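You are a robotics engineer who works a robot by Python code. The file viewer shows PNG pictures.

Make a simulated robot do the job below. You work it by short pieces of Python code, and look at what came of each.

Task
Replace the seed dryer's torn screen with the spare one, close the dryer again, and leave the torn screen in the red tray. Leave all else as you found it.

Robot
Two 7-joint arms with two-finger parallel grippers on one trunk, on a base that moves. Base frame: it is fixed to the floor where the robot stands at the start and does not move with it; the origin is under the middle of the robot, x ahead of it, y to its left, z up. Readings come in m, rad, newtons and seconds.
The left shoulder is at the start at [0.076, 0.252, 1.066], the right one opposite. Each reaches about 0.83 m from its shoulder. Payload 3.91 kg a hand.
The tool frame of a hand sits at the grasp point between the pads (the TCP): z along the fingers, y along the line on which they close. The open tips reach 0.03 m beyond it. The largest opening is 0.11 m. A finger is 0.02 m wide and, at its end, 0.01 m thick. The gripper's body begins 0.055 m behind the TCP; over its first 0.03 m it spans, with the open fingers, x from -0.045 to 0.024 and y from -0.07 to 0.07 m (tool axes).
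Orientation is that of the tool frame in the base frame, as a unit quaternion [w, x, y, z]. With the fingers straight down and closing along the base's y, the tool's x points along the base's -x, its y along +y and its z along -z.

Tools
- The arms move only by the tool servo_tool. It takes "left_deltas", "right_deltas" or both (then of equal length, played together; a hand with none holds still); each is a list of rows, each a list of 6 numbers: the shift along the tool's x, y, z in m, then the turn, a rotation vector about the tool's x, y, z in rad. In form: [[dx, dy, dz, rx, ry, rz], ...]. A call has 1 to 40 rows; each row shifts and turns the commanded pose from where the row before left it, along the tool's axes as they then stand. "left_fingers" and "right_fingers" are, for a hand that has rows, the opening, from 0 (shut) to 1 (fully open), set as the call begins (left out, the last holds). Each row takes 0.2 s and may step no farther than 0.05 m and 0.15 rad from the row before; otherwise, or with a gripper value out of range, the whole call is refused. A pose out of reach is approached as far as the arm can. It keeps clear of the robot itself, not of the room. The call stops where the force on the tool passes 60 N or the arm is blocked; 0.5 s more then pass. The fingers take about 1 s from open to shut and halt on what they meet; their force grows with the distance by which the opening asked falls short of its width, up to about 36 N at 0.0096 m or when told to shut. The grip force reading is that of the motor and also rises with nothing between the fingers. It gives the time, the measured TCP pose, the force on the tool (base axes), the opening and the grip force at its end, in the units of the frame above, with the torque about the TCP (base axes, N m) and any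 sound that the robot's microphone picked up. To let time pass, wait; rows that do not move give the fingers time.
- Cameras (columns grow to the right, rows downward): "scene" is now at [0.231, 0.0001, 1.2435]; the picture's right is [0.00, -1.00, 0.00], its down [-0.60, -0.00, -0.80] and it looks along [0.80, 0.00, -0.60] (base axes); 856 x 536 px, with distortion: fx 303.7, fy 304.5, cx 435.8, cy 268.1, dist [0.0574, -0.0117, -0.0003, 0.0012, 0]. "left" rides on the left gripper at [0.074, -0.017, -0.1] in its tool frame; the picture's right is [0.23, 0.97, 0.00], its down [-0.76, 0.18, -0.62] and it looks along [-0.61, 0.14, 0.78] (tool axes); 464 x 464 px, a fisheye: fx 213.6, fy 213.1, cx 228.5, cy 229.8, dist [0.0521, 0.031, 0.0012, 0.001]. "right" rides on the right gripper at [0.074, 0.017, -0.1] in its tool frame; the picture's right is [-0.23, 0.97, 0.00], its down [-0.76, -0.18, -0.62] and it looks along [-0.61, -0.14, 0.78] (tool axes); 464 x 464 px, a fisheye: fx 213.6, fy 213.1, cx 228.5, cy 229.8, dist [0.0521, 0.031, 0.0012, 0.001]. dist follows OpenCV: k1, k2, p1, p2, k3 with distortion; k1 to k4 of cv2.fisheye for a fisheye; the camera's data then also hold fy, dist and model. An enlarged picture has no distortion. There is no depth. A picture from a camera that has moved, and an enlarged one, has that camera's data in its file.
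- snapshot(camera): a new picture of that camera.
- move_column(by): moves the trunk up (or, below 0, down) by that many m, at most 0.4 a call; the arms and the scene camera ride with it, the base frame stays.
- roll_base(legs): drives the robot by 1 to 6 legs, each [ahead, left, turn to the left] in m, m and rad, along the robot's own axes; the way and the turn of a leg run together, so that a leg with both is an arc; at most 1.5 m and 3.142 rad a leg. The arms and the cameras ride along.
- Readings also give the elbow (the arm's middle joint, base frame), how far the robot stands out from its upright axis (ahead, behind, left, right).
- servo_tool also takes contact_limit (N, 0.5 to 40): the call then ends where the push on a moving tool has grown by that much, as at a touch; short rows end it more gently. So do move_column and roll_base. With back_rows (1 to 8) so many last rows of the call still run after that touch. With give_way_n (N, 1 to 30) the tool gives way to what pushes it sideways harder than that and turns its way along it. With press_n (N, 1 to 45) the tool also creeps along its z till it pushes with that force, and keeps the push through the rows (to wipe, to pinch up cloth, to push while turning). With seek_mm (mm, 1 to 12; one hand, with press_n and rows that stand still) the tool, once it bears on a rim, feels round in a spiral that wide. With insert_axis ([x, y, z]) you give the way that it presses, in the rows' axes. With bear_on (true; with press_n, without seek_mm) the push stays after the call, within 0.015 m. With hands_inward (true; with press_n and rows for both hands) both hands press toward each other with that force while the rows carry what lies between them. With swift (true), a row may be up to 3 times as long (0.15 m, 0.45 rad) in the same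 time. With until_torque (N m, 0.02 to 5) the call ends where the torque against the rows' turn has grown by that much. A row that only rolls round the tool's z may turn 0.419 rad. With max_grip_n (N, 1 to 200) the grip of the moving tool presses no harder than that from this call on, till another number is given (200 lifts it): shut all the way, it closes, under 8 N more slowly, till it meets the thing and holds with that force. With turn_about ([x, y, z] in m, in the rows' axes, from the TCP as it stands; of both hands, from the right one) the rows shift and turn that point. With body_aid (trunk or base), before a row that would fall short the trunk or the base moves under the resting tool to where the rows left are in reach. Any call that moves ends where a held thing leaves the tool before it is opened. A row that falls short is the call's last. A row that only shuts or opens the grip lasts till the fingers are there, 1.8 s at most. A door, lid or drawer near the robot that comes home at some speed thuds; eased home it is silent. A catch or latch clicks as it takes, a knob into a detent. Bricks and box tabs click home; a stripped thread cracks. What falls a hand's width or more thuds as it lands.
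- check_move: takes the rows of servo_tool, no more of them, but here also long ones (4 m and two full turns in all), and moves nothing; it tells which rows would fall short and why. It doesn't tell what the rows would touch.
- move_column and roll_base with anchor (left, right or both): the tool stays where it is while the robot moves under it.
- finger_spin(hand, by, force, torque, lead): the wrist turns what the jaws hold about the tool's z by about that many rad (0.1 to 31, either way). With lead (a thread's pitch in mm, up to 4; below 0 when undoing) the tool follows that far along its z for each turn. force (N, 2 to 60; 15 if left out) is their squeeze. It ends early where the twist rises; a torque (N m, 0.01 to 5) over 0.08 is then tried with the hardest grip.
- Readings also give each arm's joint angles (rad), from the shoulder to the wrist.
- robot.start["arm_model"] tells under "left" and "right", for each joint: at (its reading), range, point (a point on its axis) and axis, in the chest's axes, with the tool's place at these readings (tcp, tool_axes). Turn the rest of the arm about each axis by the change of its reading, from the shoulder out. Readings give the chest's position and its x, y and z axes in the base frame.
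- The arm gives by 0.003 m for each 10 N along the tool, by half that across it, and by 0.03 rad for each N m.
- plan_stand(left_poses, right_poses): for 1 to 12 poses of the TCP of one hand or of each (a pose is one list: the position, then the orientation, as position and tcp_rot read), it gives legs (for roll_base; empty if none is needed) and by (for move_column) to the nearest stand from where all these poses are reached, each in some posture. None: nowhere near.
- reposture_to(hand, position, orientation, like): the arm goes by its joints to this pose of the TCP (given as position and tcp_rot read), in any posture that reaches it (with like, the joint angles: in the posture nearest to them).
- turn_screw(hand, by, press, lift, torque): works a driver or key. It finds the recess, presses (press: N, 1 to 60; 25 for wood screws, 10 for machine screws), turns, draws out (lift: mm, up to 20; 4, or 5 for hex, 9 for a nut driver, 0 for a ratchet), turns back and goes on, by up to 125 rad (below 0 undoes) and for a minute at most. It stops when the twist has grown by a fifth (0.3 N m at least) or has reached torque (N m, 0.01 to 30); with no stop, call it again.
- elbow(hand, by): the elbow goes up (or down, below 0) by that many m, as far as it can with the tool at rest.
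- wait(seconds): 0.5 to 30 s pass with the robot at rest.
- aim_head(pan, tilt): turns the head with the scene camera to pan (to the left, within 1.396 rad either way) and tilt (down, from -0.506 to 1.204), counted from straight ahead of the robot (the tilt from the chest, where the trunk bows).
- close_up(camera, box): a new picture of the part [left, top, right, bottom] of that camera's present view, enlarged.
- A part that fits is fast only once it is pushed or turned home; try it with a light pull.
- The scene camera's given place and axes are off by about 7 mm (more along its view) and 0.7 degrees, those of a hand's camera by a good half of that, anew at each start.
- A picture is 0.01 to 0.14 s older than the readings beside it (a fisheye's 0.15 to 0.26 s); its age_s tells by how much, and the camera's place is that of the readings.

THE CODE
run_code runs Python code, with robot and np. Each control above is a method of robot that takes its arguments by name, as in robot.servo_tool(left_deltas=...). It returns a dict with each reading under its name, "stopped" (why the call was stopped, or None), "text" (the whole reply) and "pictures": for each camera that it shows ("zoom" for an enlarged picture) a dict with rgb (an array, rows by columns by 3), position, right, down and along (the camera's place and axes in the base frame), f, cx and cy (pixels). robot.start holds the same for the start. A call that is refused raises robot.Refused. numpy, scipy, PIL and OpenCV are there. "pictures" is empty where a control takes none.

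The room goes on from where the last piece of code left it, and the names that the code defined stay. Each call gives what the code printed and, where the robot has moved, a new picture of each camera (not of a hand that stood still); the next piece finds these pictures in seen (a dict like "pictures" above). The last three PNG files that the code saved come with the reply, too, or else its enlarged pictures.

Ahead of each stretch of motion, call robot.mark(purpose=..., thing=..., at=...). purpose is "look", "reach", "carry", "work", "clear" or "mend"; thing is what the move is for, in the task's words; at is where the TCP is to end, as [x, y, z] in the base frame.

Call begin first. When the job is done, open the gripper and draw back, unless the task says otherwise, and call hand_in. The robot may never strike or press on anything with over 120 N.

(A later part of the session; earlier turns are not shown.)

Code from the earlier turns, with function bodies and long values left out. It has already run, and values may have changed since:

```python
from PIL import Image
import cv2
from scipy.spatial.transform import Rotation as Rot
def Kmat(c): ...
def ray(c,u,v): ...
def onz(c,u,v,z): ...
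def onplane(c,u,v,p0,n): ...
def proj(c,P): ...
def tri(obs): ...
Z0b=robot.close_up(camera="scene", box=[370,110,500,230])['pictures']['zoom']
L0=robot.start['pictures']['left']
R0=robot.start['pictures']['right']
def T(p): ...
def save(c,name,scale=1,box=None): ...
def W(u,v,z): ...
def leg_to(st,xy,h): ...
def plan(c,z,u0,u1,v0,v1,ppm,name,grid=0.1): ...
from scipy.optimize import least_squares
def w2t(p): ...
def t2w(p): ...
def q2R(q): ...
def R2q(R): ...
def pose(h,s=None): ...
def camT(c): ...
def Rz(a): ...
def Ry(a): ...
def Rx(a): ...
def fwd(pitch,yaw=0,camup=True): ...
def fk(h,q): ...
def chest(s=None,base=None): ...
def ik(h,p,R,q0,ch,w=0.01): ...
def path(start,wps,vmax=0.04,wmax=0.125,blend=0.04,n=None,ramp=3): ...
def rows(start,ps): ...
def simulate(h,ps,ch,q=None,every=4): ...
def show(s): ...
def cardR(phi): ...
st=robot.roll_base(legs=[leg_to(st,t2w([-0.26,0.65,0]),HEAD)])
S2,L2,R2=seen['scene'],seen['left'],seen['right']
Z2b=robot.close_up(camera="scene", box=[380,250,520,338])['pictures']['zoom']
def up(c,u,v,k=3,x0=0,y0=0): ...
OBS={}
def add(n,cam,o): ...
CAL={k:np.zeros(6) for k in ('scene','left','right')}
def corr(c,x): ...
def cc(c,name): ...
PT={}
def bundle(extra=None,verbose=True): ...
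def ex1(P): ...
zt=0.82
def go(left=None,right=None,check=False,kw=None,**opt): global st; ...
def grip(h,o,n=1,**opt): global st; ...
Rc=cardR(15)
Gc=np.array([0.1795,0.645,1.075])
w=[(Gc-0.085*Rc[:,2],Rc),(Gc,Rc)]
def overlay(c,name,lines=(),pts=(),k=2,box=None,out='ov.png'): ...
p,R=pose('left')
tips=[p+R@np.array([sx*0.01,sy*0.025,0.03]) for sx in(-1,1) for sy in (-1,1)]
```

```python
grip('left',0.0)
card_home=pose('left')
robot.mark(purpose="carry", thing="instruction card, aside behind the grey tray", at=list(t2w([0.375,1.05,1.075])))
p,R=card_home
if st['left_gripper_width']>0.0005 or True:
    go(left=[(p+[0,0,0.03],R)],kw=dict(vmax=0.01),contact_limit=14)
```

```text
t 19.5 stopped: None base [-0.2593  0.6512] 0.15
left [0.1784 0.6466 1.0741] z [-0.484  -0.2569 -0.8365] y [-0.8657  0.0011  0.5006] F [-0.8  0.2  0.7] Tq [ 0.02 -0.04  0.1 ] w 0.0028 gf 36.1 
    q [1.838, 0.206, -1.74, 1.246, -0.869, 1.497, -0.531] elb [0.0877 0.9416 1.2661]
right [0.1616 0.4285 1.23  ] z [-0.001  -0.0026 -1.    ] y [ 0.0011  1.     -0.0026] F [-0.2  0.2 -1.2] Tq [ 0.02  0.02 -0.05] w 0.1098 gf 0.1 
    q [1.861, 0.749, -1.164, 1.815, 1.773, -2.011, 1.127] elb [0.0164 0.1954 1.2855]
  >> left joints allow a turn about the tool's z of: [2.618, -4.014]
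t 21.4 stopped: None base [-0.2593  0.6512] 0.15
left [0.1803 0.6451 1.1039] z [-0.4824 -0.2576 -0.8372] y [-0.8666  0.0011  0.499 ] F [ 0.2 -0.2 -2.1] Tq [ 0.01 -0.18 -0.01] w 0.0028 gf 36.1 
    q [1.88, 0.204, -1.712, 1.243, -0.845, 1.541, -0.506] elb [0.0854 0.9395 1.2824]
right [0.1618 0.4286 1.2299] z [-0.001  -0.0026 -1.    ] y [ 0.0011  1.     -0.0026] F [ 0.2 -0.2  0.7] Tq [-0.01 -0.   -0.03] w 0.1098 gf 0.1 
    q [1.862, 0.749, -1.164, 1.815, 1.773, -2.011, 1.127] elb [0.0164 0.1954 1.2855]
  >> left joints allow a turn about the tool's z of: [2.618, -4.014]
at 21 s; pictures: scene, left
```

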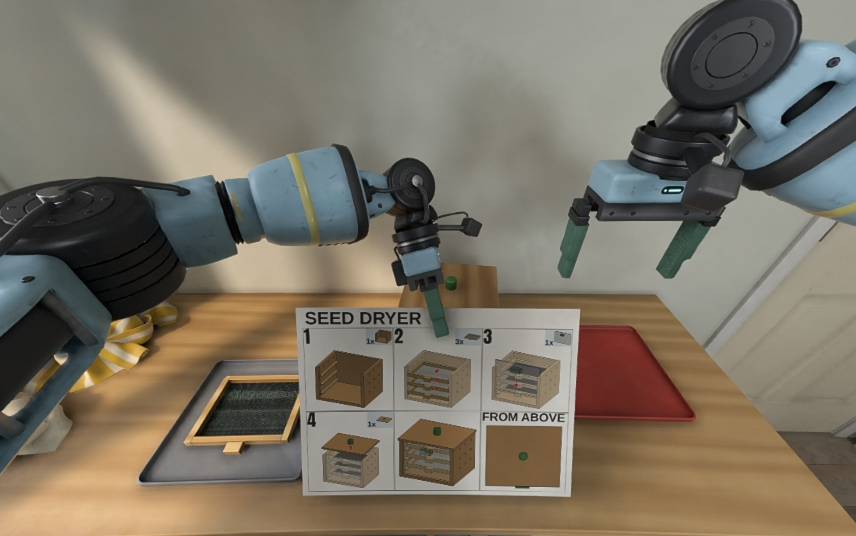

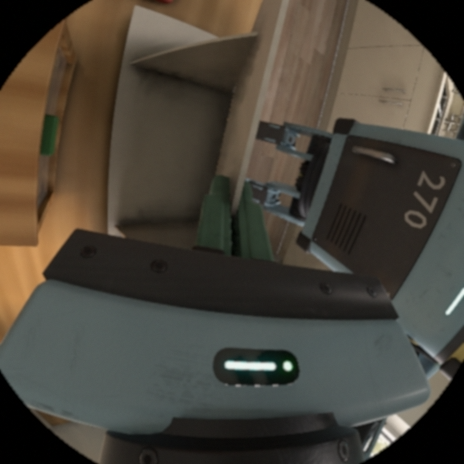

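```python
c=cc(S2,'scene')
print('back edge',onz(c,250,293,zt),'grey back',onz(c,260,360,zt+0.012),'cloth',onz(c,178,318,zt),onz(c,148,350,zt))
p0,R0c=card_home
corn=np.array([[0.031,0.855,zt],[0.031,0.435,zt],[0.223,0.855,zt],[0.223,0.435,zt]])
loc=(corn-p0)@R0c
zc=p0[2]+0.06
cw=[([0.18,0.66,zc],R0c),([0.19,0.98,zc],Rz(12)@R0c),([0.225,1.06,zc],Rz(50)@R0c),([0.24,1.06,zc],Rz(120)@R0c),([0.28,1.05,zc],Rz(165)@R0c),([0.372,1.05,zc-0.015],Rz(180)@R0c),([0.372,1.05,p0[2]+0.008],Rz(180)@R0c)]
P=go(left=cw,check=True,kw=dict(vmax=0.04,wmax=0.125,blend=0.03))
for p,R in P['left'][::2]:
    C=p+loc@R.T; print(np.round(p,3),'v',np.round([C[:,0].min(),C[:,0].max()],3),'u',np.round([C[:,1].min(),C[:,1].max()],3),'z',round(C[:,2].min(),3),'rightmost',np.round(C[C[:,1].argmin()],2))
q=simulate('left',P['left'],chest())
```

```text
back edge [0.5385 1.1935 0.82  ] grey back [0.2972 1.0504 0.832 ] cloth [0.44   1.3307 0.82  ] [0.3376 1.331  0.82  ]
36 rows: every row is in reach
[0.18  0.651 1.116] v [0.033 0.225] u [0.439 0.859] z 0.861 rightmost [0.03 0.44 0.86]
[0.181 0.705 1.134] v [0.028 0.232] u [0.489 0.915] z 0.88 rightmost [0.04 0.49 0.88]
[0.184 0.784 1.134] v [0.02  0.245] u [0.561 0.995] z 0.88 rightmost [0.05 0.56 0.88]
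[0.186 0.862 1.134] v [0.013 0.258] u [0.633 1.075] z 0.88 rightmost [0.07 0.63 0.88]
[0.189 0.941 1.134] v [0.006 0.271] u [0.706 1.154] z 0.88 rightmost [0.08 0.71 0.88]
[0.197 0.995 1.134] v [-0.011  0.308] u [0.747 1.207] z 0.88 rightmost [0.13 0.75 0.88]
[0.21  1.025 1.134] v [-0.028  0.363] u [0.767 1.223] z 0.88 rightmost [0.2  0.77 0.88]
[0.222 1.053 1.134] v [-0.031  0.408] u [0.802 1.227] z 0.88 rightmost [0.28 0.8  0.88]
[0.227 1.06  1.134] v [-0.026  0.435] u [0.829 1.199] z 0.88 rightmost [0.34 0.83 0.88]
[0.23  1.06  1.134] v [-0.008  0.446] u [0.864 1.155] z 0.88 rightmost [0.4  0.86 0.88]
[0.233 1.06  1.134] v [0.024 0.445] u [0.911 1.106] z 0.88 rightmost [0.44 0.91 0.88]
[0.237 1.06  1.134] v [0.023 0.477] u [0.867 1.154] z 0.88 rightmost [0.07 0.87 0.88]
[0.24  1.06  1.134] v [0.035 0.496] u [0.832 1.198] z 0.88 rightmost [0.12 0.83 0.88]
[0.251 1.057 1.134] v [0.066 0.507] u [0.808 1.232] z 0.88 rightmost [0.19 0.81 0.88]
[0.263 1.054 1.134] v [0.11  0.504] u [0.799 1.255] z 0.88 rightmost [0.27 0.8  0.88]
[0.276 1.051 1.134] v [0.163 0.487] u [0.805 1.265] z 0.88 rightmost [0.34 0.8  0.88]
[0.331 1.05  1.126] v [0.262 0.502] u [0.826 1.265] z 0.872 rightmost [0.45 0.83 0.87]
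[0.372 1.05  1.095] v [0.327 0.519] u [0.842 1.262] z 0.841 rightmost [0.52 0.84 0.84]
3 [0.183 0.744 1.134] [ 1.94  0.47 -1.71  1.4  -0.83  1.6  -0.52] err 0.0000 elb [0.06 1.03 1.3 ]
7 [0.188 0.902 1.134] [ 1.96  0.8  -1.74  1.45 -0.87  1.72 -0.67] err 0.0000 elb [0.   1.12 1.29]
11 [0.203 1.01  1.134] [ 1.97  0.98 -1.76  1.31 -0.89  1.75 -0.67] err 0.0000 elb [-0.04  1.16  1.28]
15 [0.226 1.06  1.134] [ 1.99  1.09 -1.77  1.27 -0.89  1.58 -0.37] err 0.0000 elb [-0.07  1.18  1.28]
19 [0.232 1.06  1.134] [ 2.04  1.23 -1.8   1.5  -1.    1.29  0.14] err 0.0000 elb [-0.11  1.21  1.28]
23 [0.238 1.06  1.134] [ 2.1   1.32 -1.84  1.71 -1.27  1.07  0.77] err 0.0000 elb [-0.14  1.22  1.28]
27 [0.257 1.056 1.134] [ 2.14  1.27 -1.88  1.83 -1.65  1.04  1.52] err 0.0000 elb [-0.12  1.21  1.28]
31 [0.295 1.05  1.132] [ 2.12  1.08 -1.91  1.75 -1.89  1.18  2.16] err 0.0000 elb [-0.07  1.18  1.3 ]
35 [0.372 1.05  1.082] [ 1.97  0.82 -1.93  1.38 -1.93  1.12  2.33] err 0.0000 elb [0.   1.13 1.29]
at 21 s; pictures: scene
```

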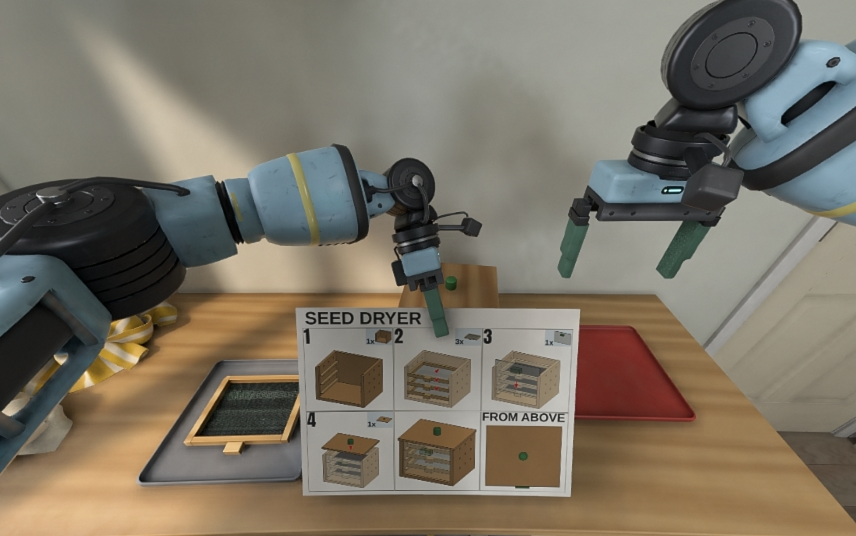

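```python
cw=[([0.18,0.66,zc],R0c),([0.19,0.98,zc],Rz(12)@R0c),([0.222,1.06,zc],Rz(50)@R0c),([0.235,1.06,zc],Rz(120)@R0c),([0.27,1.05,zc],Rz(165)@R0c),([0.366,1.05,zc-0.015],Rz(180)@R0c),([0.366,1.05,p0[2]+0.008],Rz(180)@R0c)]
robot.mark(purpose="carry", thing="instruction card, aside behind the grey tray", at=list(t2w([0.366,1.05,1.074])))
go(left=cw,kw=dict(vmax=0.04,wmax=0.125,blend=0.03))
```

```text
t 29.2 stopped: None base [-0.2593  0.6512] 0.15
left [0.3659 1.0482 1.083 ] z [ 0.4858  0.2587 -0.8349] y [ 0.8654 -0.0083  0.501 ] F [-0.2 -0.2 -2.8] Tq [ 0.05  0.13 -0.02] w 0.0028 gf 36.3 
    q [1.967, 0.838, -1.92, 1.417, -1.946, 1.138, 2.339] elb [-0.0025  1.1313  1.2872]
right [0.1621 0.4286 1.23  ] z [-0.001  -0.0026 -1.    ] y [ 0.0011  1.     -0.0026] F [ 0.1  1.1 -0.9] Tq [ 0.01 -0.01 -0.02] w 0.1098 gf 0.1 
    q [1.857, 0.749, -1.166, 1.815, 1.772, -2.009, 1.126] elb [0.0164 0.1954 1.2855]
  >> left joints allow a turn about the tool's z of: [5.411, -0.698]
at 29 s; pictures: scene, left
```

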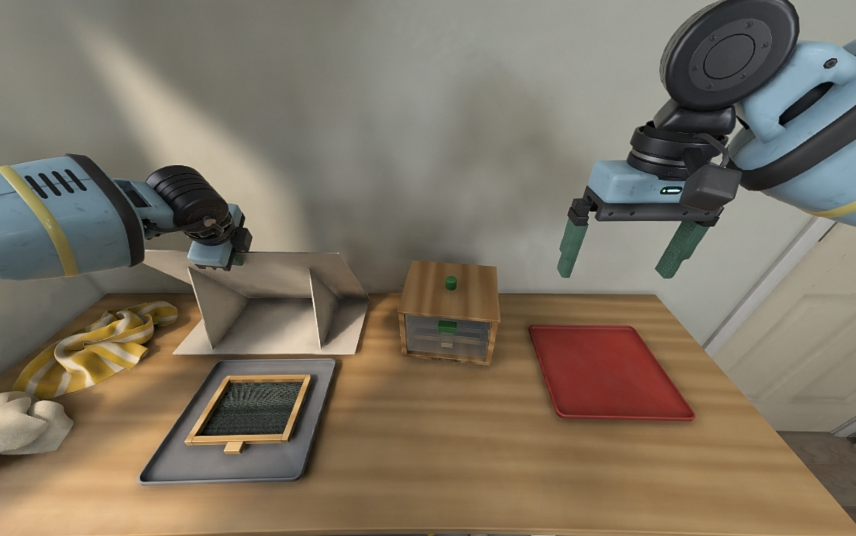

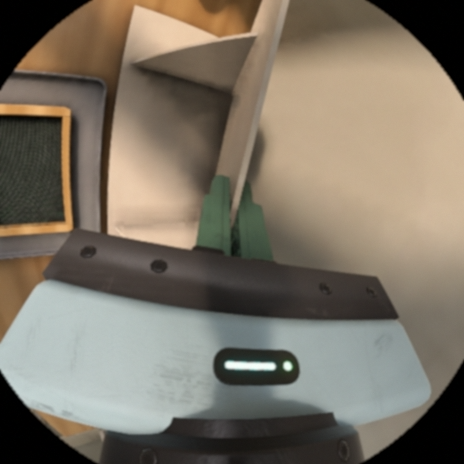

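```python
go(left=[([0.366,1.049,p0[2]],Rz(180)@R0c)],kw=dict(vmax=0.005))
card_park=pose('left')
robot.mark(purpose="clear", thing="instruction card", at=list(t2w(card_park[0]-0.08*card_park[1][:,2])))
grip('left',0.5)
Z3a=robot.close_up(camera="scene", box=[385,290,515,372])['pictures']['zoom']
```

```text
t 30.4 stopped: None base [-0.2593  0.6512] 0.15
left [0.3653 1.0492 1.0752] z [ 0.4844  0.2586 -0.8357] y [ 0.8654 -0.0017  0.5011] F [ 0.1 -0.5  0.6] Tq [ 0.36 -0.    0.15] w 0.0028 gf 36.3 
    q [1.95, 0.838, -1.92, 1.408, -1.955, 1.126, 2.349] elb [-0.0024  1.1316  1.2838]
right [0.1617 0.4284 1.2299] z [-0.0018 -0.0008 -1.    ] y [ 0.0011  1.     -0.0008] F [-0.2 -0.1  0. ] Tq [ 0.   -0.03 -0.03] w 0.1098 gf 0.1 
    q [1.857, 0.749, -1.166, 1.813, 1.772, -2.009, 1.126] elb [0.0164 0.1954 1.2855]
  >> left joints allow a turn about the tool's z of: [5.411, -0.698]
t 31.4 stopped: None base [-0.2593  0.6512] 0.15
left [0.365  1.05   1.0731] z [ 0.4828  0.2593 -0.8365] y [ 0.8663 -0.0016  0.4995] F [-0.7  0.1  0.6] Tq [ 0.   -0.01  0.01] w 0.0544 gf 0.0 
    q [1.948, 0.836, -1.92, 1.408, -1.955, 1.126, 2.351] elb [-0.0076  1.1314  1.2811]
right [0.1618 0.4286 1.2298] z [-0.001  -0.0026 -1.    ] y [ 0.0011  1.     -0.0026] F [-0.7 -0.  -0.6] Tq [-0.01 -0.01  0.02] w 0.1098 gf 0.0 
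    q [1.857, 0.749, -1.166, 1.813, 1.772, -2.009, 1.126] elb [0.0164 0.1954 1.2855]
  >> left joints allow a turn about the tool's z of: [5.411, -0.698]
at 31 s; pictures: scene, left, 037_zoom.png
```

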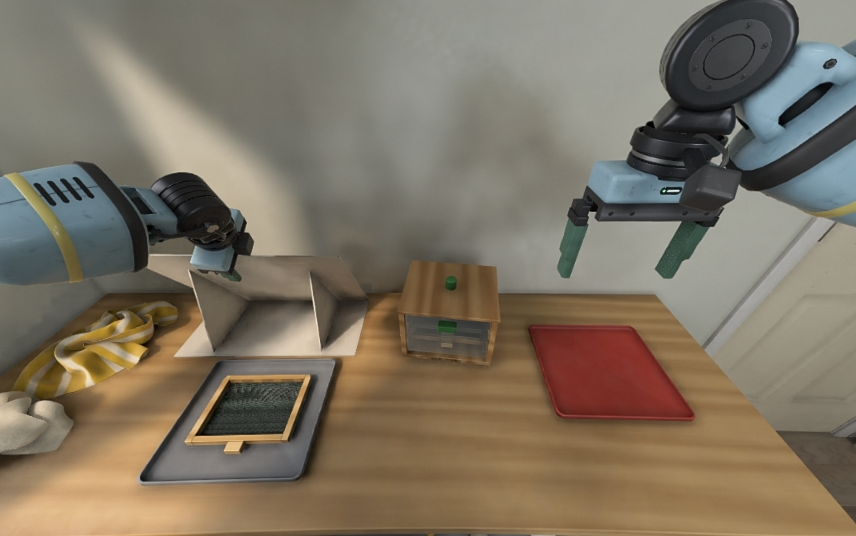

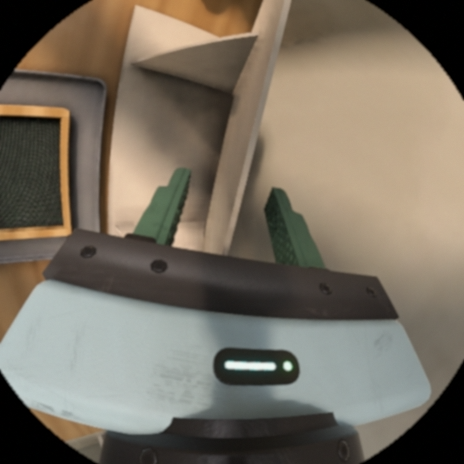

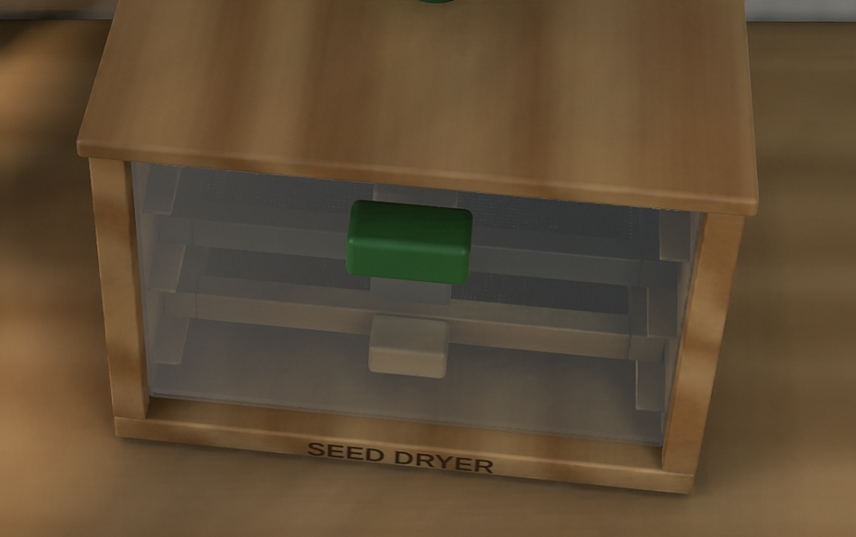

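```python
S3=seen['scene']; Lpark=seen['left']
for n,l in dict(hTR=[(Z0b,303,223),(Z3a,470,247)],hBR=[(Z0b,303,250),(Z3a,468,285)],t0TR=[(Z0b,333,341),(Z3a,446,350)],t0TL=[(Z0b,314,332),(Z3a,369,343)],t0BR=[(Z0b,333,359),(Z3a,445,378)],bFRb=[(Z0b,388,455),(Z3a,693,493)],bFRt=[(Z0b,388,440),(Z3a,695,474)],lidFL=[(Z3a,77,145)],lidFR=[(Z3a,758,202)]).items():
    for o in l: add(n,'scene',o)
OBS.pop('tabFR')
bundle(ex1)
e=(PT['lidFL']-PT['lidFR'])+(PT['lidBL']-PT['lidBR']); d=(PT['lidBR']-PT['lidFR'])+(PT['lidBL']-PT['lidFL'])
print(np.degrees(np.arctan2(-e[0],e[1])),np.degrees(np.arctan2(d[1],d[0])),np.linalg.norm(e)/2,np.linalg.norm(d)/2)
yawD=-6.45; RD=Rz(yawD); OD=np.mean([PT[k] for k in('lidFL','lidFR','lidBL','lidBR')],0); OD[2]=0; print(OD)
def t2d(p): return RD.T@(np.array(p)-OD)
def d2t(p): return RD@np.array(p,float)+OD
for k in ('lidFL','lidFR','lidBL','lidBR','knob','hTR','hBR','t0TR','t0TL','t0BR','bFRb','bFRt'): print(k,t2d(PT[k]))
c=cc(Z3a,'scene')
for u,v in [(347,238),(470,247),(352,200),(473,209)]: print(t2d(onz(c,u,v,PT['hTR'][2])))
c=cc(Z2b,'scene'); print([t2d(onz(c,u,v,0.975)) for u,v in [(400,222),(468,224),(434,247)]])
```

```text
scene [ 0.0015  0.0042 -0.0028 -0.0041  0.0051 -0.0056]
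left [ 0.0017  0.0026  0.0016 -0.012  -0.0031  0.0019]
right [ 0.0012 -0.0007 -0.0014 -0.0046  0.0044  0.0005]
cTL [0.1819 0.8545 1.0829] [0.7 0.5 0.2 0.3]
cTR [0.1829 0.4351 1.0835] [0.6 0.3 0.9 0.6 0.7]
cBL [0.032  0.8543 0.8235] [0.4 0.4 0.4 0.1 1.8 0.8 0.9]
cBR [0.0332 0.4337 0.8234] [0.5 0.5 0.2 0.3 0.1]
cdot [0.0656 0.5099 0.8801] [0.1 0.4 0.4 0.6 0.6]
knob [0.3912 0.6119 0.9981] [0.4 0.5 0.7 1.7]
lidBR [0.4694 0.4935 0.9755] [0.2 0.3 0.6 0.8 0.7]
lidBL [0.4951 0.7075 0.9749] [0.4 0.9 0.2]
lidFR [0.2869 0.5146 0.9755] [0.8 0.4 2.2 0.3 0.3]
lidFL [0.3102 0.7278 0.9756] [0.5 0.6 0.4 0.3]
spFL [0.1234 1.1021 0.8345] [0.7 0.6 0.2 1.  0.2 0.7]
spFR [0.1242 0.9177 0.8344] [0.5 0.1 0.6 0.6]
spTL [0.1055 1.0226 0.8374] [0.5 0.6 0.4 0.5]
spTR [0.1064 0.995  0.8355] [0.8 1.1 1.  0.2]
plateR [0.2235 0.434  0.822 ] [0.3 0.7]
hTR [0.2929 0.6022 0.9487] [1.5 1. ]
hBR [0.2918 0.6021 0.9318] [1.5 1. ]
t0TR [0.3186 0.6056 0.8637] [0.7 0.5]
t0TL [0.3237 0.6329 0.8607] [1.  0.7]
t0BR [0.3171 0.6054 0.8506] [0. 0.]
bFRb [0.2906 0.5164 0.8204] [0. 0.]
bFRt [0.2911 0.5168 0.8308] [0. 0.]
-6.536789349967419 -6.429638903006506 0.21497768489693977 0.1848765900066975
[0.3904 0.6109 0.    ]
lidFL [-0.0929  0.1072  0.9756]
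lidFR [-0.092  -0.1073  0.9755]
lidBL [0.0932 0.1078 0.9749]
lidBR [ 0.0917 -0.1077  0.9755]
knob [0.0007 0.0011 0.9981]
hTR [-0.0959 -0.0195  0.9487]
hBR [-0.097  -0.0198  0.9318]
t0TR [-0.0708 -0.0133  0.8637]
t0TL [-0.0687  0.0144  0.8607]
t0BR [-0.0722 -0.0137  0.8506]
bFRb [-0.0885 -0.1051  0.8204]
bFRt [-0.0881 -0.1046  0.8308]
[-0.0978  0.02    0.9487]
[-0.0969 -0.0195  0.9487]
[-0.0813  0.0201  0.9487]
[-0.0805 -0.0195  0.9487]
[array([0.0013, 0.0129, 0.975 ]), array([ 0.0032, -0.0127,  0.975 ]), array([-0.0113, -0.0009,  0.975 ])]
at 31 s; pictures: none, as the robot has not moved
```

```python
def tipat(tip,R): return (np.array(tip,float)-0.03*R[:,2],R)
Rl=fwd(60,12)
knob=np.array([0.3908,0.6113,0.9755])
Gl=tipat(knob+Rz(12)@np.array([0.006,0,0])+[0,0,0.009],Rl)
pr,Rr=pose('right')
wr=[([0.24,0.49,1.17],Rz(95)@Rx(-0)@Rr),(Gl[0]-0.06*Rl[:,2],Rl)]
Rp=fwd(20,yawD)
Gp=tipat(d2t([-0.084,0,0.938]),Rp)
pl,Rlh=pose('left')
wl=[(pl-0.075*Rlh[:,2],Rlh),([0.22,0.92,1.11],Rot.from_matrix([Rlh,Rp]).mean().as_matrix()),(Gp[0]-0.07*Rp[:,2],Rp)]
P=go(left=wl,right=wr,check=True)
ch=chest()
ql=simulate('left',P['left'],ch); qr=simulate('right',P['right'],ch)
print('pane'); simulate('left',path(P['left'][-1],[Gp,(Gp[0]+[0,0,0.16],Rp)]),ch,ql)
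print('lid'); LP=(Gl[0]+np.array([0.07,0.125,0.835])-knob,Rz(6.5)@Rl)
qr=simulate('right',path(P['right'][-1],[Gl,(Gl[0]+[0,0,0.05],Rl),(LP[0]+[0,0,0.1],LP[1]),LP]),ch,qr)
Rs=fwd(30,yawD)
print('screen'); qr=simulate('right',path(LP,[(LP[0]+[0,0,0.1],LP[1]),tipat(d2t([-0.2,0,0.90]),Rs),tipat(d2t([-0.06,0,0.89]),Rs),tipat(d2t([-0.25,0,0.89]),Rs),tipat([0.21,0.27,0.84],fwd(30,0))]),ch,qr)
```

```text
30 rows: every row is in reach
3 [0.331 1.03  1.124] [ 2.06  0.9  -1.9   1.6  -1.95  1.26  2.39] err 0.0000 elb [-0.02  1.14  1.31]
7 [0.292 0.993 1.127] [ 2.1   0.95 -1.95  1.88 -2.14  1.3   2.43] err 0.0000 elb [-0.04  1.16  1.31]
11 [0.254 0.954 1.118] [ 2.11  0.96 -2.01  2.13 -2.36  1.35  2.42] err 0.0000 elb [-0.04  1.16  1.31]
15 [0.222 0.907 1.103] [ 2.08  0.89 -2.08  2.3  -2.58  1.43  2.42] err 0.0000 elb [-0.02  1.14  1.31]
19 [0.218 0.824 1.064] [ 1.97  0.62 -2.13  2.26 -2.76  1.53  2.44] err 0.0000 elb [0.04 1.07 1.29]
23 [0.216 0.738 1.023] [ 1.91  0.31 -2.23  2.12 -2.84  1.57  2.45] err 0.0000 elb [0.08 0.98 1.28]
27 [0.214 0.652 0.982] [ 1.9  -0.02 -2.36  1.92 -2.84  1.51  2.45] err 0.0000 elb [0.09 0.87 1.27]
29 [0.214 0.631 0.972] [ 1.88 -0.09 -2.39  1.86 -2.84  1.49  2.43] err 0.0000 elb [0.09 0.85 1.27]
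3 [0.179 0.442 1.217] [ 1.85  0.7  -1.21  1.76  1.73 -1.97  0.74] err 0.0000 elb [0.03 0.21 1.28]
7 [0.202 0.46  1.199] [ 1.81  0.63 -1.22  1.68  1.66 -1.95  0.22] err 0.0000 elb [0.04 0.22 1.27]
11 [0.225 0.478 1.181] [ 1.79  0.56 -1.24  1.59  1.6  -1.92 -0.3 ] err 0.0000 elb [0.05 0.25 1.27]
15 [0.251 0.501 1.16 ] [ 1.78  0.48 -1.29  1.51  1.51 -1.86 -0.81] err 0.0000 elb [0.06 0.27 1.26]
19 [0.282 0.532 1.13 ] [ 1.77  0.4  -1.38  1.48  1.35 -1.72 -1.24] err 0.0000 elb [0.07 0.29 1.26]
23 [0.314 0.564 1.1  ] [ 1.75  0.35 -1.46  1.44  1.21 -1.53 -1.66] err 0.0000 elb [0.08 0.31 1.25]
27 [0.345 0.595 1.07 ] [ 1.71  0.3  -1.53  1.37  1.12 -1.29 -2.11] err 0.0000 elb [0.08 0.33 1.23]
29 [0.353 0.603 1.062] [ 1.7   0.29 -1.55  1.35  1.11 -1.23 -2.22] err 0.0000 elb [0.08 0.33 1.23]
pane
3 [0.279 0.623 0.993] [ 1.94 -0.09 -2.4   1.68 -2.79  1.27  2.38] err 0.0000 elb [0.08 0.85 1.29]
7 [0.279 0.623 1.108] [ 2.2  -0.01 -2.27  1.83 -2.61  1.23  2.25] err 0.0000 elb [0.06 0.88 1.37]
lid
3 [0.373 0.596 1.051] [ 1.68  0.27 -1.55  1.25  1.12 -1.18 -2.3 ] err 0.0000 elb [0.08 0.34 1.22]
7 [0.29  0.469 1.034] [ 1.65  0.74 -1.57  1.79  1.07 -1.17 -2.24] err 0.0000 elb [0.02 0.2  1.22]
11 [0.203 0.337 1.01 ] [ 1.58  1.22 -1.6   2.09  1.08 -1.02 -2.41] err 0.0000 elb [-0.1   0.1   1.22]
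15 [0.116 0.206 0.985] [ 1.52  1.66 -1.67  2.13  1.27 -0.76 -2.87] err 0.0000 elb [-0.25  0.06  1.24]
17 [0.074 0.142 0.97 ] [-0.02  2.09 -0.67  2.08  1.55 -0.05 -2.98] err 0.0083 elb [-0.19  0.1   1.39]
19 [0.061 0.123 0.91 ] [-0.31  2.04 -0.59  1.94  1.34  0.13 -2.81] err 0.0001 elb [-0.16  0.09  1.35]
21 [0.061 0.123 0.87 ] [-0.36  1.86 -0.48  1.87  1.29  0.02 -2.89] err 0.0000 elb [-0.18  0.08  1.3 ]
screen
3 [0.066 0.145 0.964] [-0.06  2.11 -0.7   2.08  1.33  0.04 -2.76] err 0.0002 elb [-0.18  0.1   1.39]
7 [0.096 0.294 0.952] [ 0.47  1.53 -0.87  2.39  0.42 -0.8  -2.02] err 0.0000 elb [-0.22  0.07  1.22]
11 [0.127 0.448 0.935] [ 0.56  0.85 -1.    2.36 -0.02 -1.4  -1.99] err 0.0000 elb [-0.14  0.16  1.03]
15 [0.159 0.601 0.919] [ 0.64  0.3  -1.19  2.   -0.44 -1.58 -1.91] err 0.0000 elb [-0.09  0.33  0.96]
19 [0.279 0.623 0.907] [ 0.81  0.15 -1.11  1.55 -0.36 -1.34 -1.87] err 0.0000 elb [-0.04  0.38  0.98]
23 [0.167 0.636 0.905] [ 0.65  0.19 -1.23  1.85 -0.52 -1.57 -1.85] err 0.0000 elb [-0.09  0.36  0.95]
27 [0.135 0.539 0.891] [ 0.55  0.51 -1.22  2.1  -0.5  -1.48 -1.79] err 0.0000 elb [-0.13  0.26  0.97]
31 [0.163 0.385 0.87 ] [ 0.52  0.96 -1.11  2.1  -0.37 -1.06 -1.63] err 0.0000 elb [-0.16  0.14  1.05]
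35 [0.184 0.27  0.855] [ 0.49  1.18 -1.05  1.92 -0.41 -0.68 -1.45] err 0.0000 elb [-0.19  0.1   1.11]
at 31 s; pictures: scene
```

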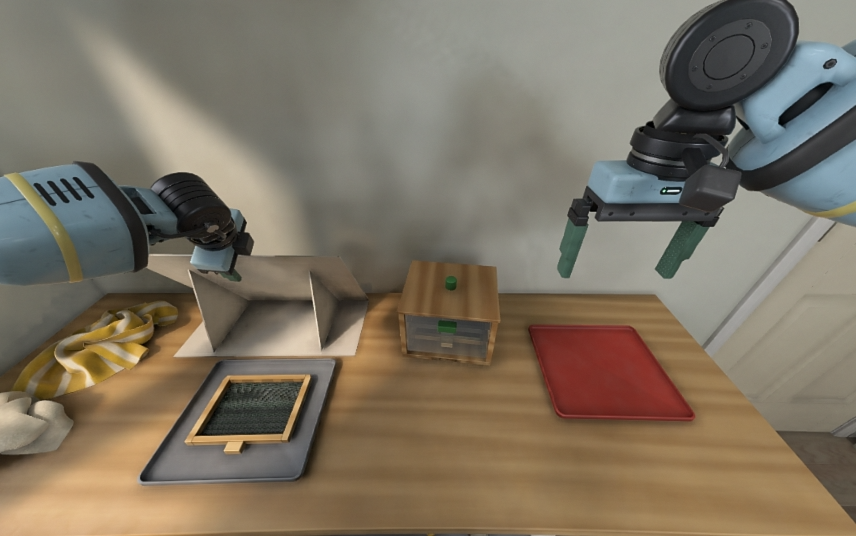

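```python
def chk(h,wps): print(robot.check_move(**{h+'_deltas':rows(pose(h),[(np.array(p,float),R) for p,R in wps])})['text'])
c=cc(S3,'scene')
for u,v in [(556,416),(696,419),(632,325),(528,325)]: print('red',onz(c,u,v,zt+0.012))
print('edge',onz(c,700,532,zt),onz(c,800,460,zt),onz(c,300,529,zt))
Rl=fwd(58,3)
Gl=tipat(knob+Rz(3)@np.array([0.006,0,0])+[0,0,0.009],Rl)
wr=[([0.24,0.49,1.17],Rz(95)@Rr),(Gl[0]-0.06*Rl[:,2],Rl)]
LP=(Gl[0]+np.array([0.065,0.115,0.833])-knob,Rz(6.5)@Rl)
chain=wr+[Gl,(Gl[0]+[0,0,0.05],Rl),(LP[0]+[0,0,0.06],LP[1]),LP]
chk('right',chain)
chk('right',chain+[(LP[0]+[0,0,0.06],LP[1]),tipat(d2t([-0.2,0,0.90]),Rs),tipat(d2t([-0.06,0,0.86]),Rs),tipat(d2t([-0.25,0,0.86]),Rs),tipat([0.21,0.27,0.835],fwd(30,0))])
chk('left',wl+[Gp,(Gp[0]+[0,0,0.16],Rp),([0.2,1.05,1.15],Rp)])
```

```text
red [0.1696 0.406  0.832 ]
red [0.1713 0.1376 0.832 ]
red [0.4115 0.1344 0.832 ]
red [0.4065 0.4024 0.832 ]
edge [0.0045 0.2398 0.82  ] [ 0.1092 -0.0046  0.82  ] [0.0015 0.8547 0.82  ]
every row is in reach
every row is in reach
left hand would fall short: row 6 (row 6: joint 3, 5 at its end (1 is at the shoulder); short by 0.256 m and 0.017 rad; another posture of the arm reaches the last pose; with body_aid the robot looks for a place from which the rows are in reach)
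at 31 s; pictures: scene
```

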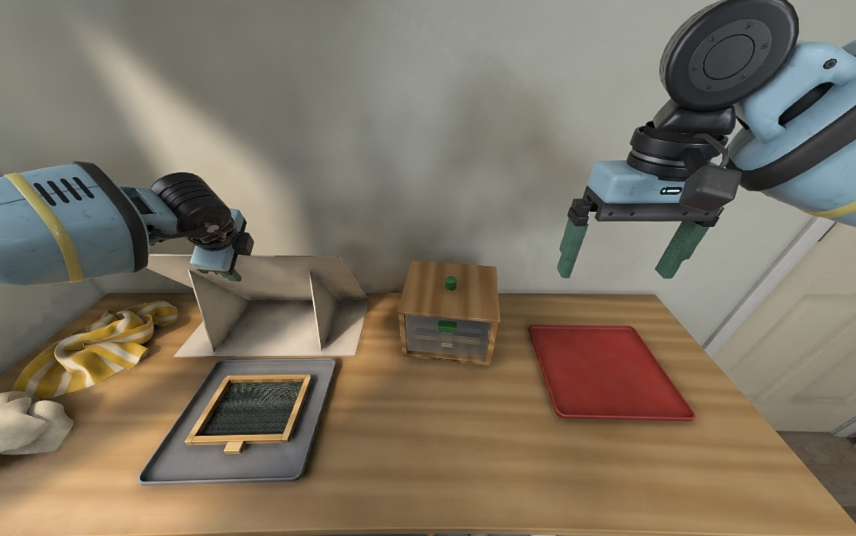

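```python
robot.mark(purpose="reach", thing="seed dryer's front pane", at=list(t2w(wl[-1][0])))
st=robot.elbow(hand='left',by=-0.15); show(st)
pl,Rlh=pose('left')
wl=[(pl-0.075*Rlh[:,2],Rlh),([0.22,0.92,1.11],Rot.from_matrix([Rlh,Rp]).mean().as_matrix()),(Gp[0]-0.07*Rp[:,2],Rp)]
chk('left',wl+[Gp,(Gp[0]+[0,0,0.16],Rp),([0.2,1.05,1.15],Rp)])
```

```text
t 33.8 stopped: None base [-0.2593  0.6512] 0.15
left [0.3651 1.05   1.073 ] z [ 0.4824  0.2576 -0.8372] y [ 0.8666 -0.0011  0.499 ] F [-0.4  0.3 -0.2] Tq [ 0.   -0.03 -0.01] w 0.0544 gf 0.1 
    q [1.25, 0.712, -0.752, 1.41, -2.508, 1.567, 2.005] elb [-0.0064  1.1023  1.1334]
right [0.1617 0.4285 1.2296] z [-0.001  -0.0026 -1.    ] y [ 0.0011  1.     -0.0026] F [-0.   0.6  0. ] Tq [0. 0. 0.] w 0.1098 gf 0.2 
    q [1.859, 0.749, -1.164, 1.815, 1.772, -2.009, 1.127] elb [0.0164 0.1954 1.2855]
left hand would fall short: row 6 (row 6: joint 3, 5 at its end (1 is at the shoulder); short by 0.256 m and 0.017 rad; another posture of the arm reaches the last pose; with body_aid the robot looks for a place from which the rows are in reach)
at 34 s; pictures: scene
```

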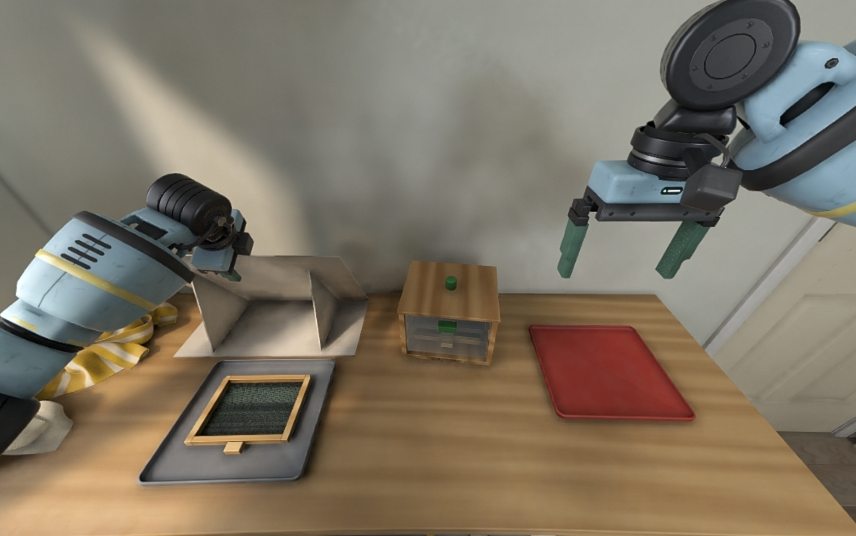

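```python
for pit in (35,45):
    print('pitch',pit)
    Rp=fwd(pit,yawD); Gp=tipat(d2t([-0.087,0,0.937]),Rp)
    wl=[(pl-0.075*Rlh[:,2],Rlh),([0.24,0.92,1.12],Rot.from_matrix([Rlh,Rp]).mean().as_matrix()),(Gp[0]-0.06*RD[:,0]+[0,0,0.02],Rp)]
    ch_=wl+[Gp,(Gp[0]+[0,0,0.16],Rp),([0.2,0.8,1.13],Rp),([0.2,1.0,1.15],Rp)]
    chk('left',ch_)
    simulate('left',path(pose('left'),ch_),chest(),every=5)
```

```text
pitch 35
every row is in reach
4 [0.302 0.997 1.131] [ 1.26  0.8  -0.77  1.81 -2.47  1.75  1.98] err 0.0000 elb [-0.02  1.13  1.15]
9 [0.241 0.909 1.113] [ 1.22  0.84 -0.95  2.18 -2.59  1.71  1.76] err 0.0000 elb [-0.03  1.13  1.14]
14 [0.227 0.739 1.029] [ 1.39  0.52 -1.51  2.08 -2.84  1.6   1.75] err 0.0001 elb [0.04 1.04 1.14]
19 [0.273 0.624 0.973] [ 1.55  0.18 -1.82  1.66 -2.81  1.3   1.71] err 0.0000 elb [0.08 0.93 1.17]
24 [0.261 0.664 1.118] [ 1.78  0.35 -1.66  1.92 -2.54  1.44  1.58] err 0.0000 elb [0.08 0.99 1.25]
29 [0.2   0.845 1.134] [ 1.84  0.97 -1.67  2.39 -2.52  1.32  1.46] err 0.0000 elb [-0.03  1.16  1.26]
34 [0.2  1.   1.15] [ 1.89  1.46 -1.66  2.32 -2.3   0.94  1.  ] err 0.0000 elb [-0.18  1.23  1.25]
pitch 45
every row is in reach
4 [0.302 0.997 1.131] [ 1.27  0.8  -0.76  1.79 -2.44  1.76  1.97] err 0.0000 elb [-0.02  1.13  1.15]
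9 [0.242 0.909 1.113] [ 1.23  0.83 -0.91  2.14 -2.48  1.73  1.71] err 0.0000 elb [-0.03  1.13  1.14]
14 [0.229 0.737 1.031] [ 1.24  0.48 -1.26  2.04 -2.74  1.66  1.52] err 0.0000 elb [0.03 1.03 1.1 ]
19 [0.277 0.624 0.978] [ 1.3   0.18 -1.41  1.6  -2.78  1.4   1.29] err 0.0000 elb [0.05 0.93 1.1 ]
24 [0.263 0.665 1.121] [ 1.48  0.29 -1.23  1.84 -2.54  1.65  1.2 ] err 0.0000 elb [0.07 0.97 1.17]
29 [0.2   0.845 1.134] [ 1.38  0.87 -1.06  2.31 -2.35  1.59  1.13] err 0.0000 elb [-0.02  1.14  1.17]
34 [0.2  1.   1.15] [ 1.3   1.36 -0.94  2.24 -2.07  1.2   0.8 ] err 0.0000 elb [-0.15  1.22  1.22]
at 34 s; pictures: scene
```

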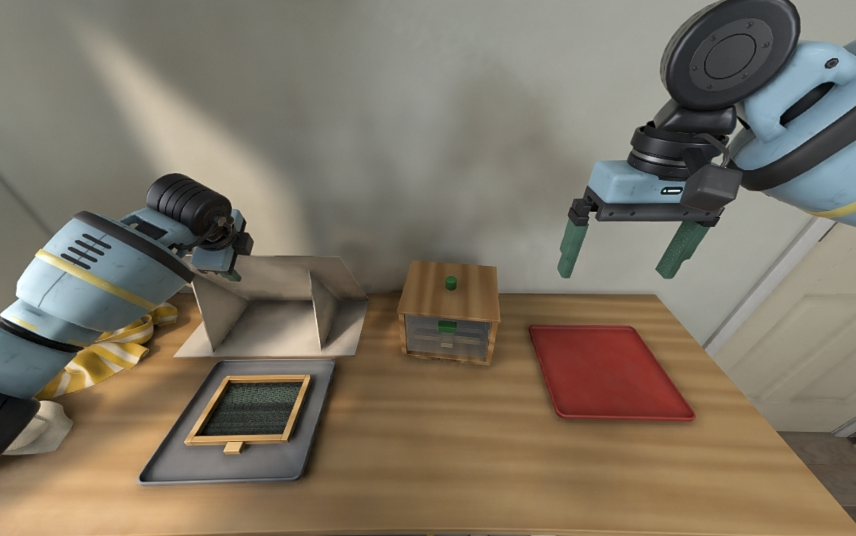

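```python
Rp=fwd(40,yawD)
wl=[(pl-0.075*Rlh[:,2],Rlh),([0.23,0.92,1.12],Rot.from_matrix([Rlh,Rp]).mean().as_matrix())]
robot.mark(purpose="reach", thing="seed dryer's lid", at=list(t2w(Gl[0])))
go(left=wl,right=wr,right_fingers=0.55,left_fingers=0.62,kw=dict(wmax=0.135))
```

```text
t 39.6 stopped: None base [-0.2593  0.6512] 0.15
left [0.2303 0.9199 1.1223] z [ 0.688   0.1596 -0.7079] y [ 0.5607 -0.7362  0.379 ] F [ 0.1  0.4 -0.4] Tq [-0.01 -0.03  0.02] w 0.0683 gf 0.1 
    q [1.255, 0.89, -0.937, 2.199, -2.482, 1.721, 1.775] elb [-0.0376  1.1486  1.1528]
right [0.3504 0.6103 1.0618] z [ 0.5238  0.0325 -0.8512] y [ 0.054  -0.9985 -0.0049] F [-0.6  0.4 -0.2] Tq [-0.03 -0.02  0.01] w 0.0601 gf 0.1 
    q [1.787, 0.253, -1.686, 1.363, 1.11, -1.218, -1.969] elb [0.0873 0.3436 1.2524]
  >> left joints allow a turn about the tool's z of: [5.411, -1.745]
  >> right joints allow a turn about the tool's z of: [5.76, -1.047]
at 40 s; pictures: scene, right, left
```

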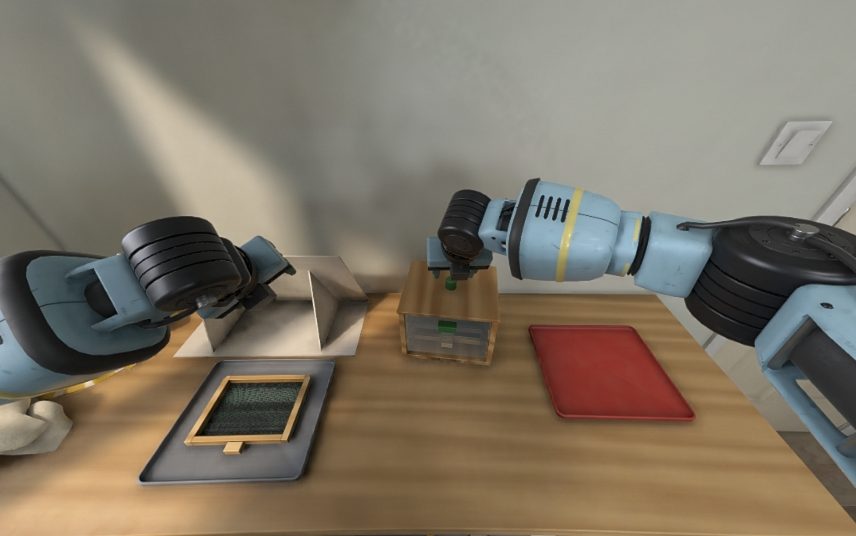

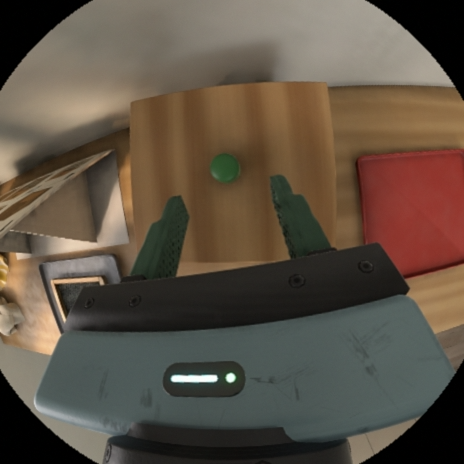

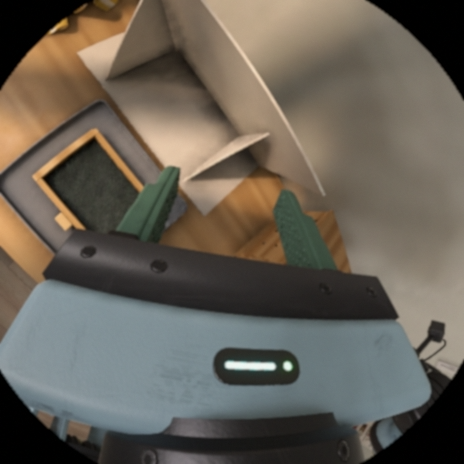

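```python
R4,L4,S4=seen['right'],seen['left'],seen['scene']
def rect(x0,x1,y0,y1,z,f=None):
    f=f or d2t; return [f([x,y,z]) for x,y in [(x0,y0),(x1,y0),(x1,y1),(x0,y1),(x0,y0)]]
def circ(c,r): return [np.array(c)+[r*np.cos(a),r*np.sin(a),0] for a in np.linspace(0,2*np.pi,17)]
def tipsP(h):
    p,R=pose(h); w_=st[h+'_gripper_width']/2
    return [p+R@np.array([sx*0.01,sy*w_,0.03]) for sx in(-1,1) for sy in (-1,1)]
overlay(R4,'right',[rect(-0.0925,0.0925,-0.1075,0.1075,0.9755),circ(knob+[0,0,0.022],0.0125)],tipsP('right'),4,(110,60,360,290))
```

```text
at 40 s; pictures: ov.png
```

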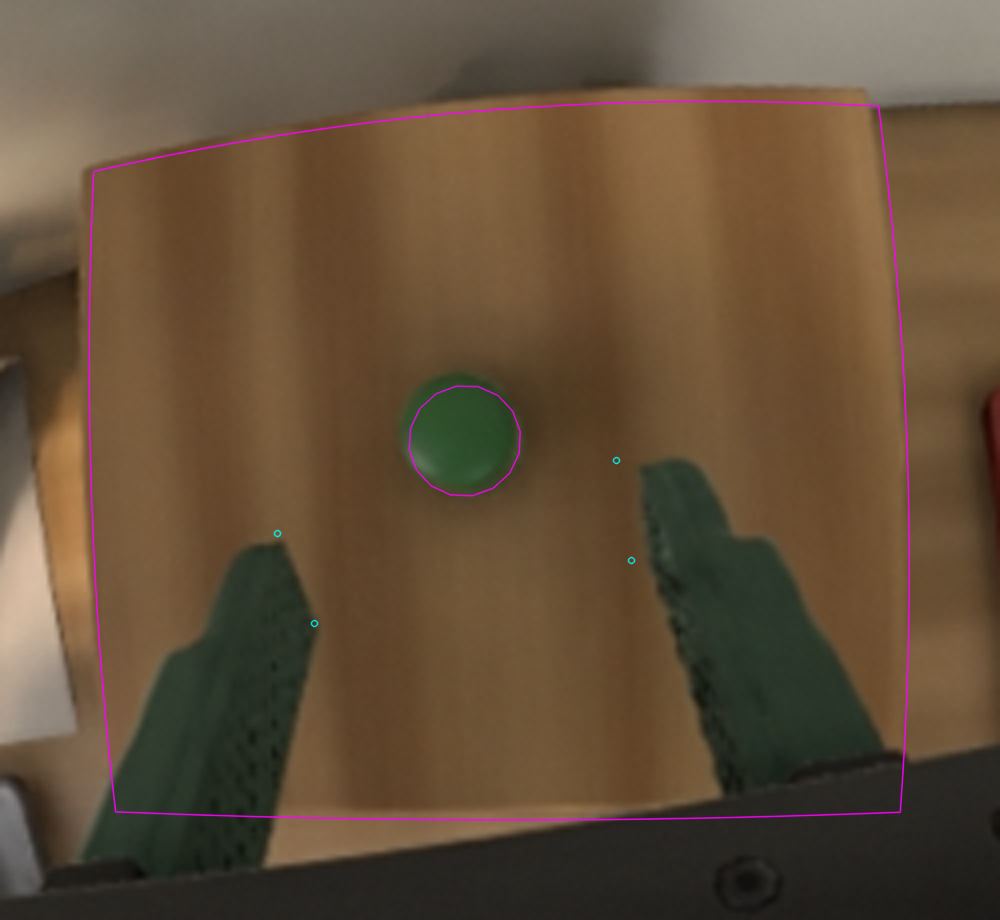

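```python
FING=[]
def addf(h,c,s,u,v,sx,sy):
    p,R=pose(h,s); FING.append((h,camT(c),u,v,p,R,s[h+'_gripper_width'],sx,sy))
for (u,v),sx,sy in [((284,541),1,-1),((318,628),-1,-1),((638,464),1,1)]: addf('right',R4,st,*up(R4,u,v,4,110,60)[1:],sx,sy)
for (u,v),sx,sy in [((452,611),1,-1),((478,670),-1,-1),((918,511),1,1),((919,578),-1,1)]: addf('right',R0,robot.start,*up(R0,u,v,3)[1:],sx,sy)
for (u,v),sx,sy in [((449,488),1,-1),((450,556),-1,-1),((923,589),1,1),((895,651),-1,1)]: addf('left',L0,robot.start,*up(L0,u,v,3)[1:],sx,sy)
for n,(u,v) in dict(lidBL=(82,169),lidBR=(866,91),knob=(459,432)).items(): add(n,'right',up(R4,u,v,4,110,60))
FG=np.array([0.01,0.0,0.03])
def bundle(extra=None,verbose=True):
    global FG
    names=[n for n in OBS if len(OBS[n])>=2]; cams=list(CAL)
    x0=np.r_[np.concatenate([CAL[k] for k in cams]),np.concatenate([tri([o[1:] for o in OBS[n]])[0] for n in names]),FG]
    def prep(c,u,v):
        A=np.stack([c['right'],c['down'],c['along']],1); d=np.linalg.solve(A,ray(c,u,v)[1]); return c['position'],A,d/np.linalg.norm(d)
    pre=[(i,cams.index(cam),*prep(c,u,v),0.0012 if cam=='scene' else 0.003) for i,n in enumerate(names) for cam,c,u,v in OBS[n]]
    pf=[(cams.index(h),*prep(c,u,v),p,R,w_,sx,sy) for h,c,u,v,p,R,w_,sx,sy in FING]
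    def f(x):
        Rs_=[cv2.Rodrigues(x[6*j+3:6*j+6].copy())[0] for j in range(3)]; r=[]
        for i,j,p,A,d,s in pre:
            X=Rs_[j].T@(A.T@(x[18+3*i:21+3*i]-p)-x[6*j:6*j+3]); r.append((X/np.linalg.norm(X)-d)/s)
        for j,p,A,d,tp,tR,w_,sx,sy in pf:
            Q=tp+tR@np.array([sx*x[-3],sy*(w_/2+x[-2]),x[-1]])
            X=Rs_[j].T@(A.T@(Q-p)-x[6*j:6*j+3]); r.append((X/np.linalg.norm(X)-d)/0.004)
        for j,k in enumerate(cams):
            s=1 if k=='scene' else 0.6
            r.append(x[6*j:6*j+3]/(np.array([0.004,0.004,0.006])*s)); r.append(x[6*j+3:6*j+6]/(0.008*s))
        r.append((x[-3:]-[0.01,0,0.03])/[0.002,0.001,0.002])
        if extra: r.append(np.array(extra({n:x[18+3*i:21+3*i] for i,n in enumerate(names)})))
        return np.concatenate(r)
    s=least_squares(f,x0,loss='soft_l1',x_scale=0.01); FG=s.x[-3:]
    for j,k in enumerate(cams): CAL[k]=s.x[6*j:6*j+6]; print(k,CAL[k])
    res=np.linalg.norm(s.fun[:3*(len(pre)+len(pf))].reshape(-1,3),axis=1); print('FG',FG,np.round(res[len(pre):],1))
    for i,n in enumerate(names):
        PT[n]=s.x[18+3*i:21+3*i]
        if verbose: print(n,PT[n],np.round([res[k] for k,p in enumerate(pre) if p[0]==i],1))
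bundle(ex1)
```

```text
scene [ 0.0011  0.0024 -0.0032 -0.0036  0.0051 -0.0045]
left [ 0.0014  0.0052  0.0014 -0.01   -0.0026  0.0023]
right [ 0.0004  0.0005 -0.0021 -0.0048  0.0069  0.0039]
FG [0.0089 0.0015 0.0297] [3.3 5.  3.6 1.4 1.2 2.3 2.3 0.9 1.2 0.4 2.1]
cTL [0.1831 0.8549 1.0849] [0.8 0.6 0.1 0.7]
cTR [0.1833 0.4355 1.0855] [0.8 0.6 0.4 0.6 0.1]
cBL [0.033  0.855  0.8259] [0.3 0.5 0.2 0.3 2.  1.  0.8]
cBR [0.0339 0.4349 0.8256] [0.4 0.6 0.3 0.1 0.2]
cdot [0.0662 0.5108 0.8823] [0.3 0.4 0.5 0.5 0.6]
knob [0.3914 0.6122 1.0004] [0.5 0.7 0.7 1.8 0.3]
lidBR [0.4712 0.4945 0.9772] [0.4 0.5 0.3 1.4 1.2 3.1]
lidBL [0.4945 0.7084 0.9776] [1.3 0.8 1.  1.6]
lidFR [0.2876 0.5153 0.9776] [0.9 0.3 2.6 0.5 0.2]
lidFL [0.3112 0.7284 0.9776] [0.4 0.5 0.3 0.3]
spFL [0.1244 1.1024 0.8372] [0.6 0.6 0.1 1.3 0.4 0.8]
spFR [0.1251 0.9182 0.8371] [0.5 0.2 0.5 0.5]
spTL [0.1066 1.0231 0.84  ] [0.7 0.7 0.7 0.6]
spTR [0.1074 0.9955 0.8381] [0.9 1.2 0.8 0.1]
plateR [0.224 0.435 0.824] [0.4 0.8]
hTR [0.2935 0.6029 0.9511] [1.4 0.9]
hBR [0.2924 0.6028 0.9341] [1.4 0.9]
t0TR [0.3191 0.6063 0.8661] [0.8 0.6]
t0TL [0.3243 0.6336 0.8631] [1.2 0.8]
t0BR [0.3176 0.6061 0.853 ] [0.2 0.1]
bFRb [0.2912 0.5172 0.8226] [0.2 0.2]
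bFRt [0.2917 0.5176 0.8331] [0.2 0.2]
at 40 s; pictures: none, as the robot has not moved
```

```python
for h,c,u,v,p,R,w_,sx,sy in FING:
    Q=onplane(corr(c,CAL[h]),u,v,p+R[:,2]*0.0297,R[:,2]); print(h,w_,sx,sy,round(u,1),round(v,1),R.T@(Q-p))
for c,s in ((R0,robot.start),(R4,st)):
    p,R=pose('right',s); ct=camT(c); print(R.T@(ct['position']-p),R.T@ct['right'],R.T@ct['along'])
a=np.array(R0['rgb'],np.uint8)[150:330,70:400]; b=np.array(R4['rgb'],np.uint8)[150:330,70:400]
Image.fromarray(cv2.resize(np.vstack([a,b]),None,fx=3,fy=3,interpolation=cv2.INTER_CUBIC)).save('a.png')
```

```text
right 0.0601 1 -1 180.6 194.9 [ 0.0073 -0.0301  0.0297]
right 0.0601 -1 -1 189.1 216.6 [-0.0123 -0.0304  0.0297]
right 0.0601 1 1 269.1 175.6 [0.0075 0.0333 0.0297]
right 0.1098 1 -1 150.3 203.3 [ 0.0099 -0.0561  0.0297]
right 0.1098 -1 -1 159.0 223.0 [-0.0086 -0.0571  0.0297]
right 0.1098 1 1 305.7 170.0 [0.0105 0.0563 0.0297]
right 0.1098 -1 1 306.0 192.3 [-0.0071  0.056   0.0297]
left 0.1101 1 -1 149.3 162.3 [ 0.0093 -0.0569  0.0297]
left 0.1101 -1 -1 149.7 185.0 [-0.008  -0.0561  0.0297]
left 0.1101 1 1 307.3 196.0 [0.0087 0.0567 0.0297]
left 0.1101 -1 1 298.0 216.7 [-0.0104  0.0574  0.0297]
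[ 0.0736  0.0161 -0.0985] [-0.2263  0.974  -0.0009] [-0.6069 -0.1403  0.7823]
[ 0.0708  0.0179 -0.101 ] [-0.2282  0.9736 -0.0031] [-0.6043 -0.1392  0.7846]
at 40 s; pictures: a.png
```

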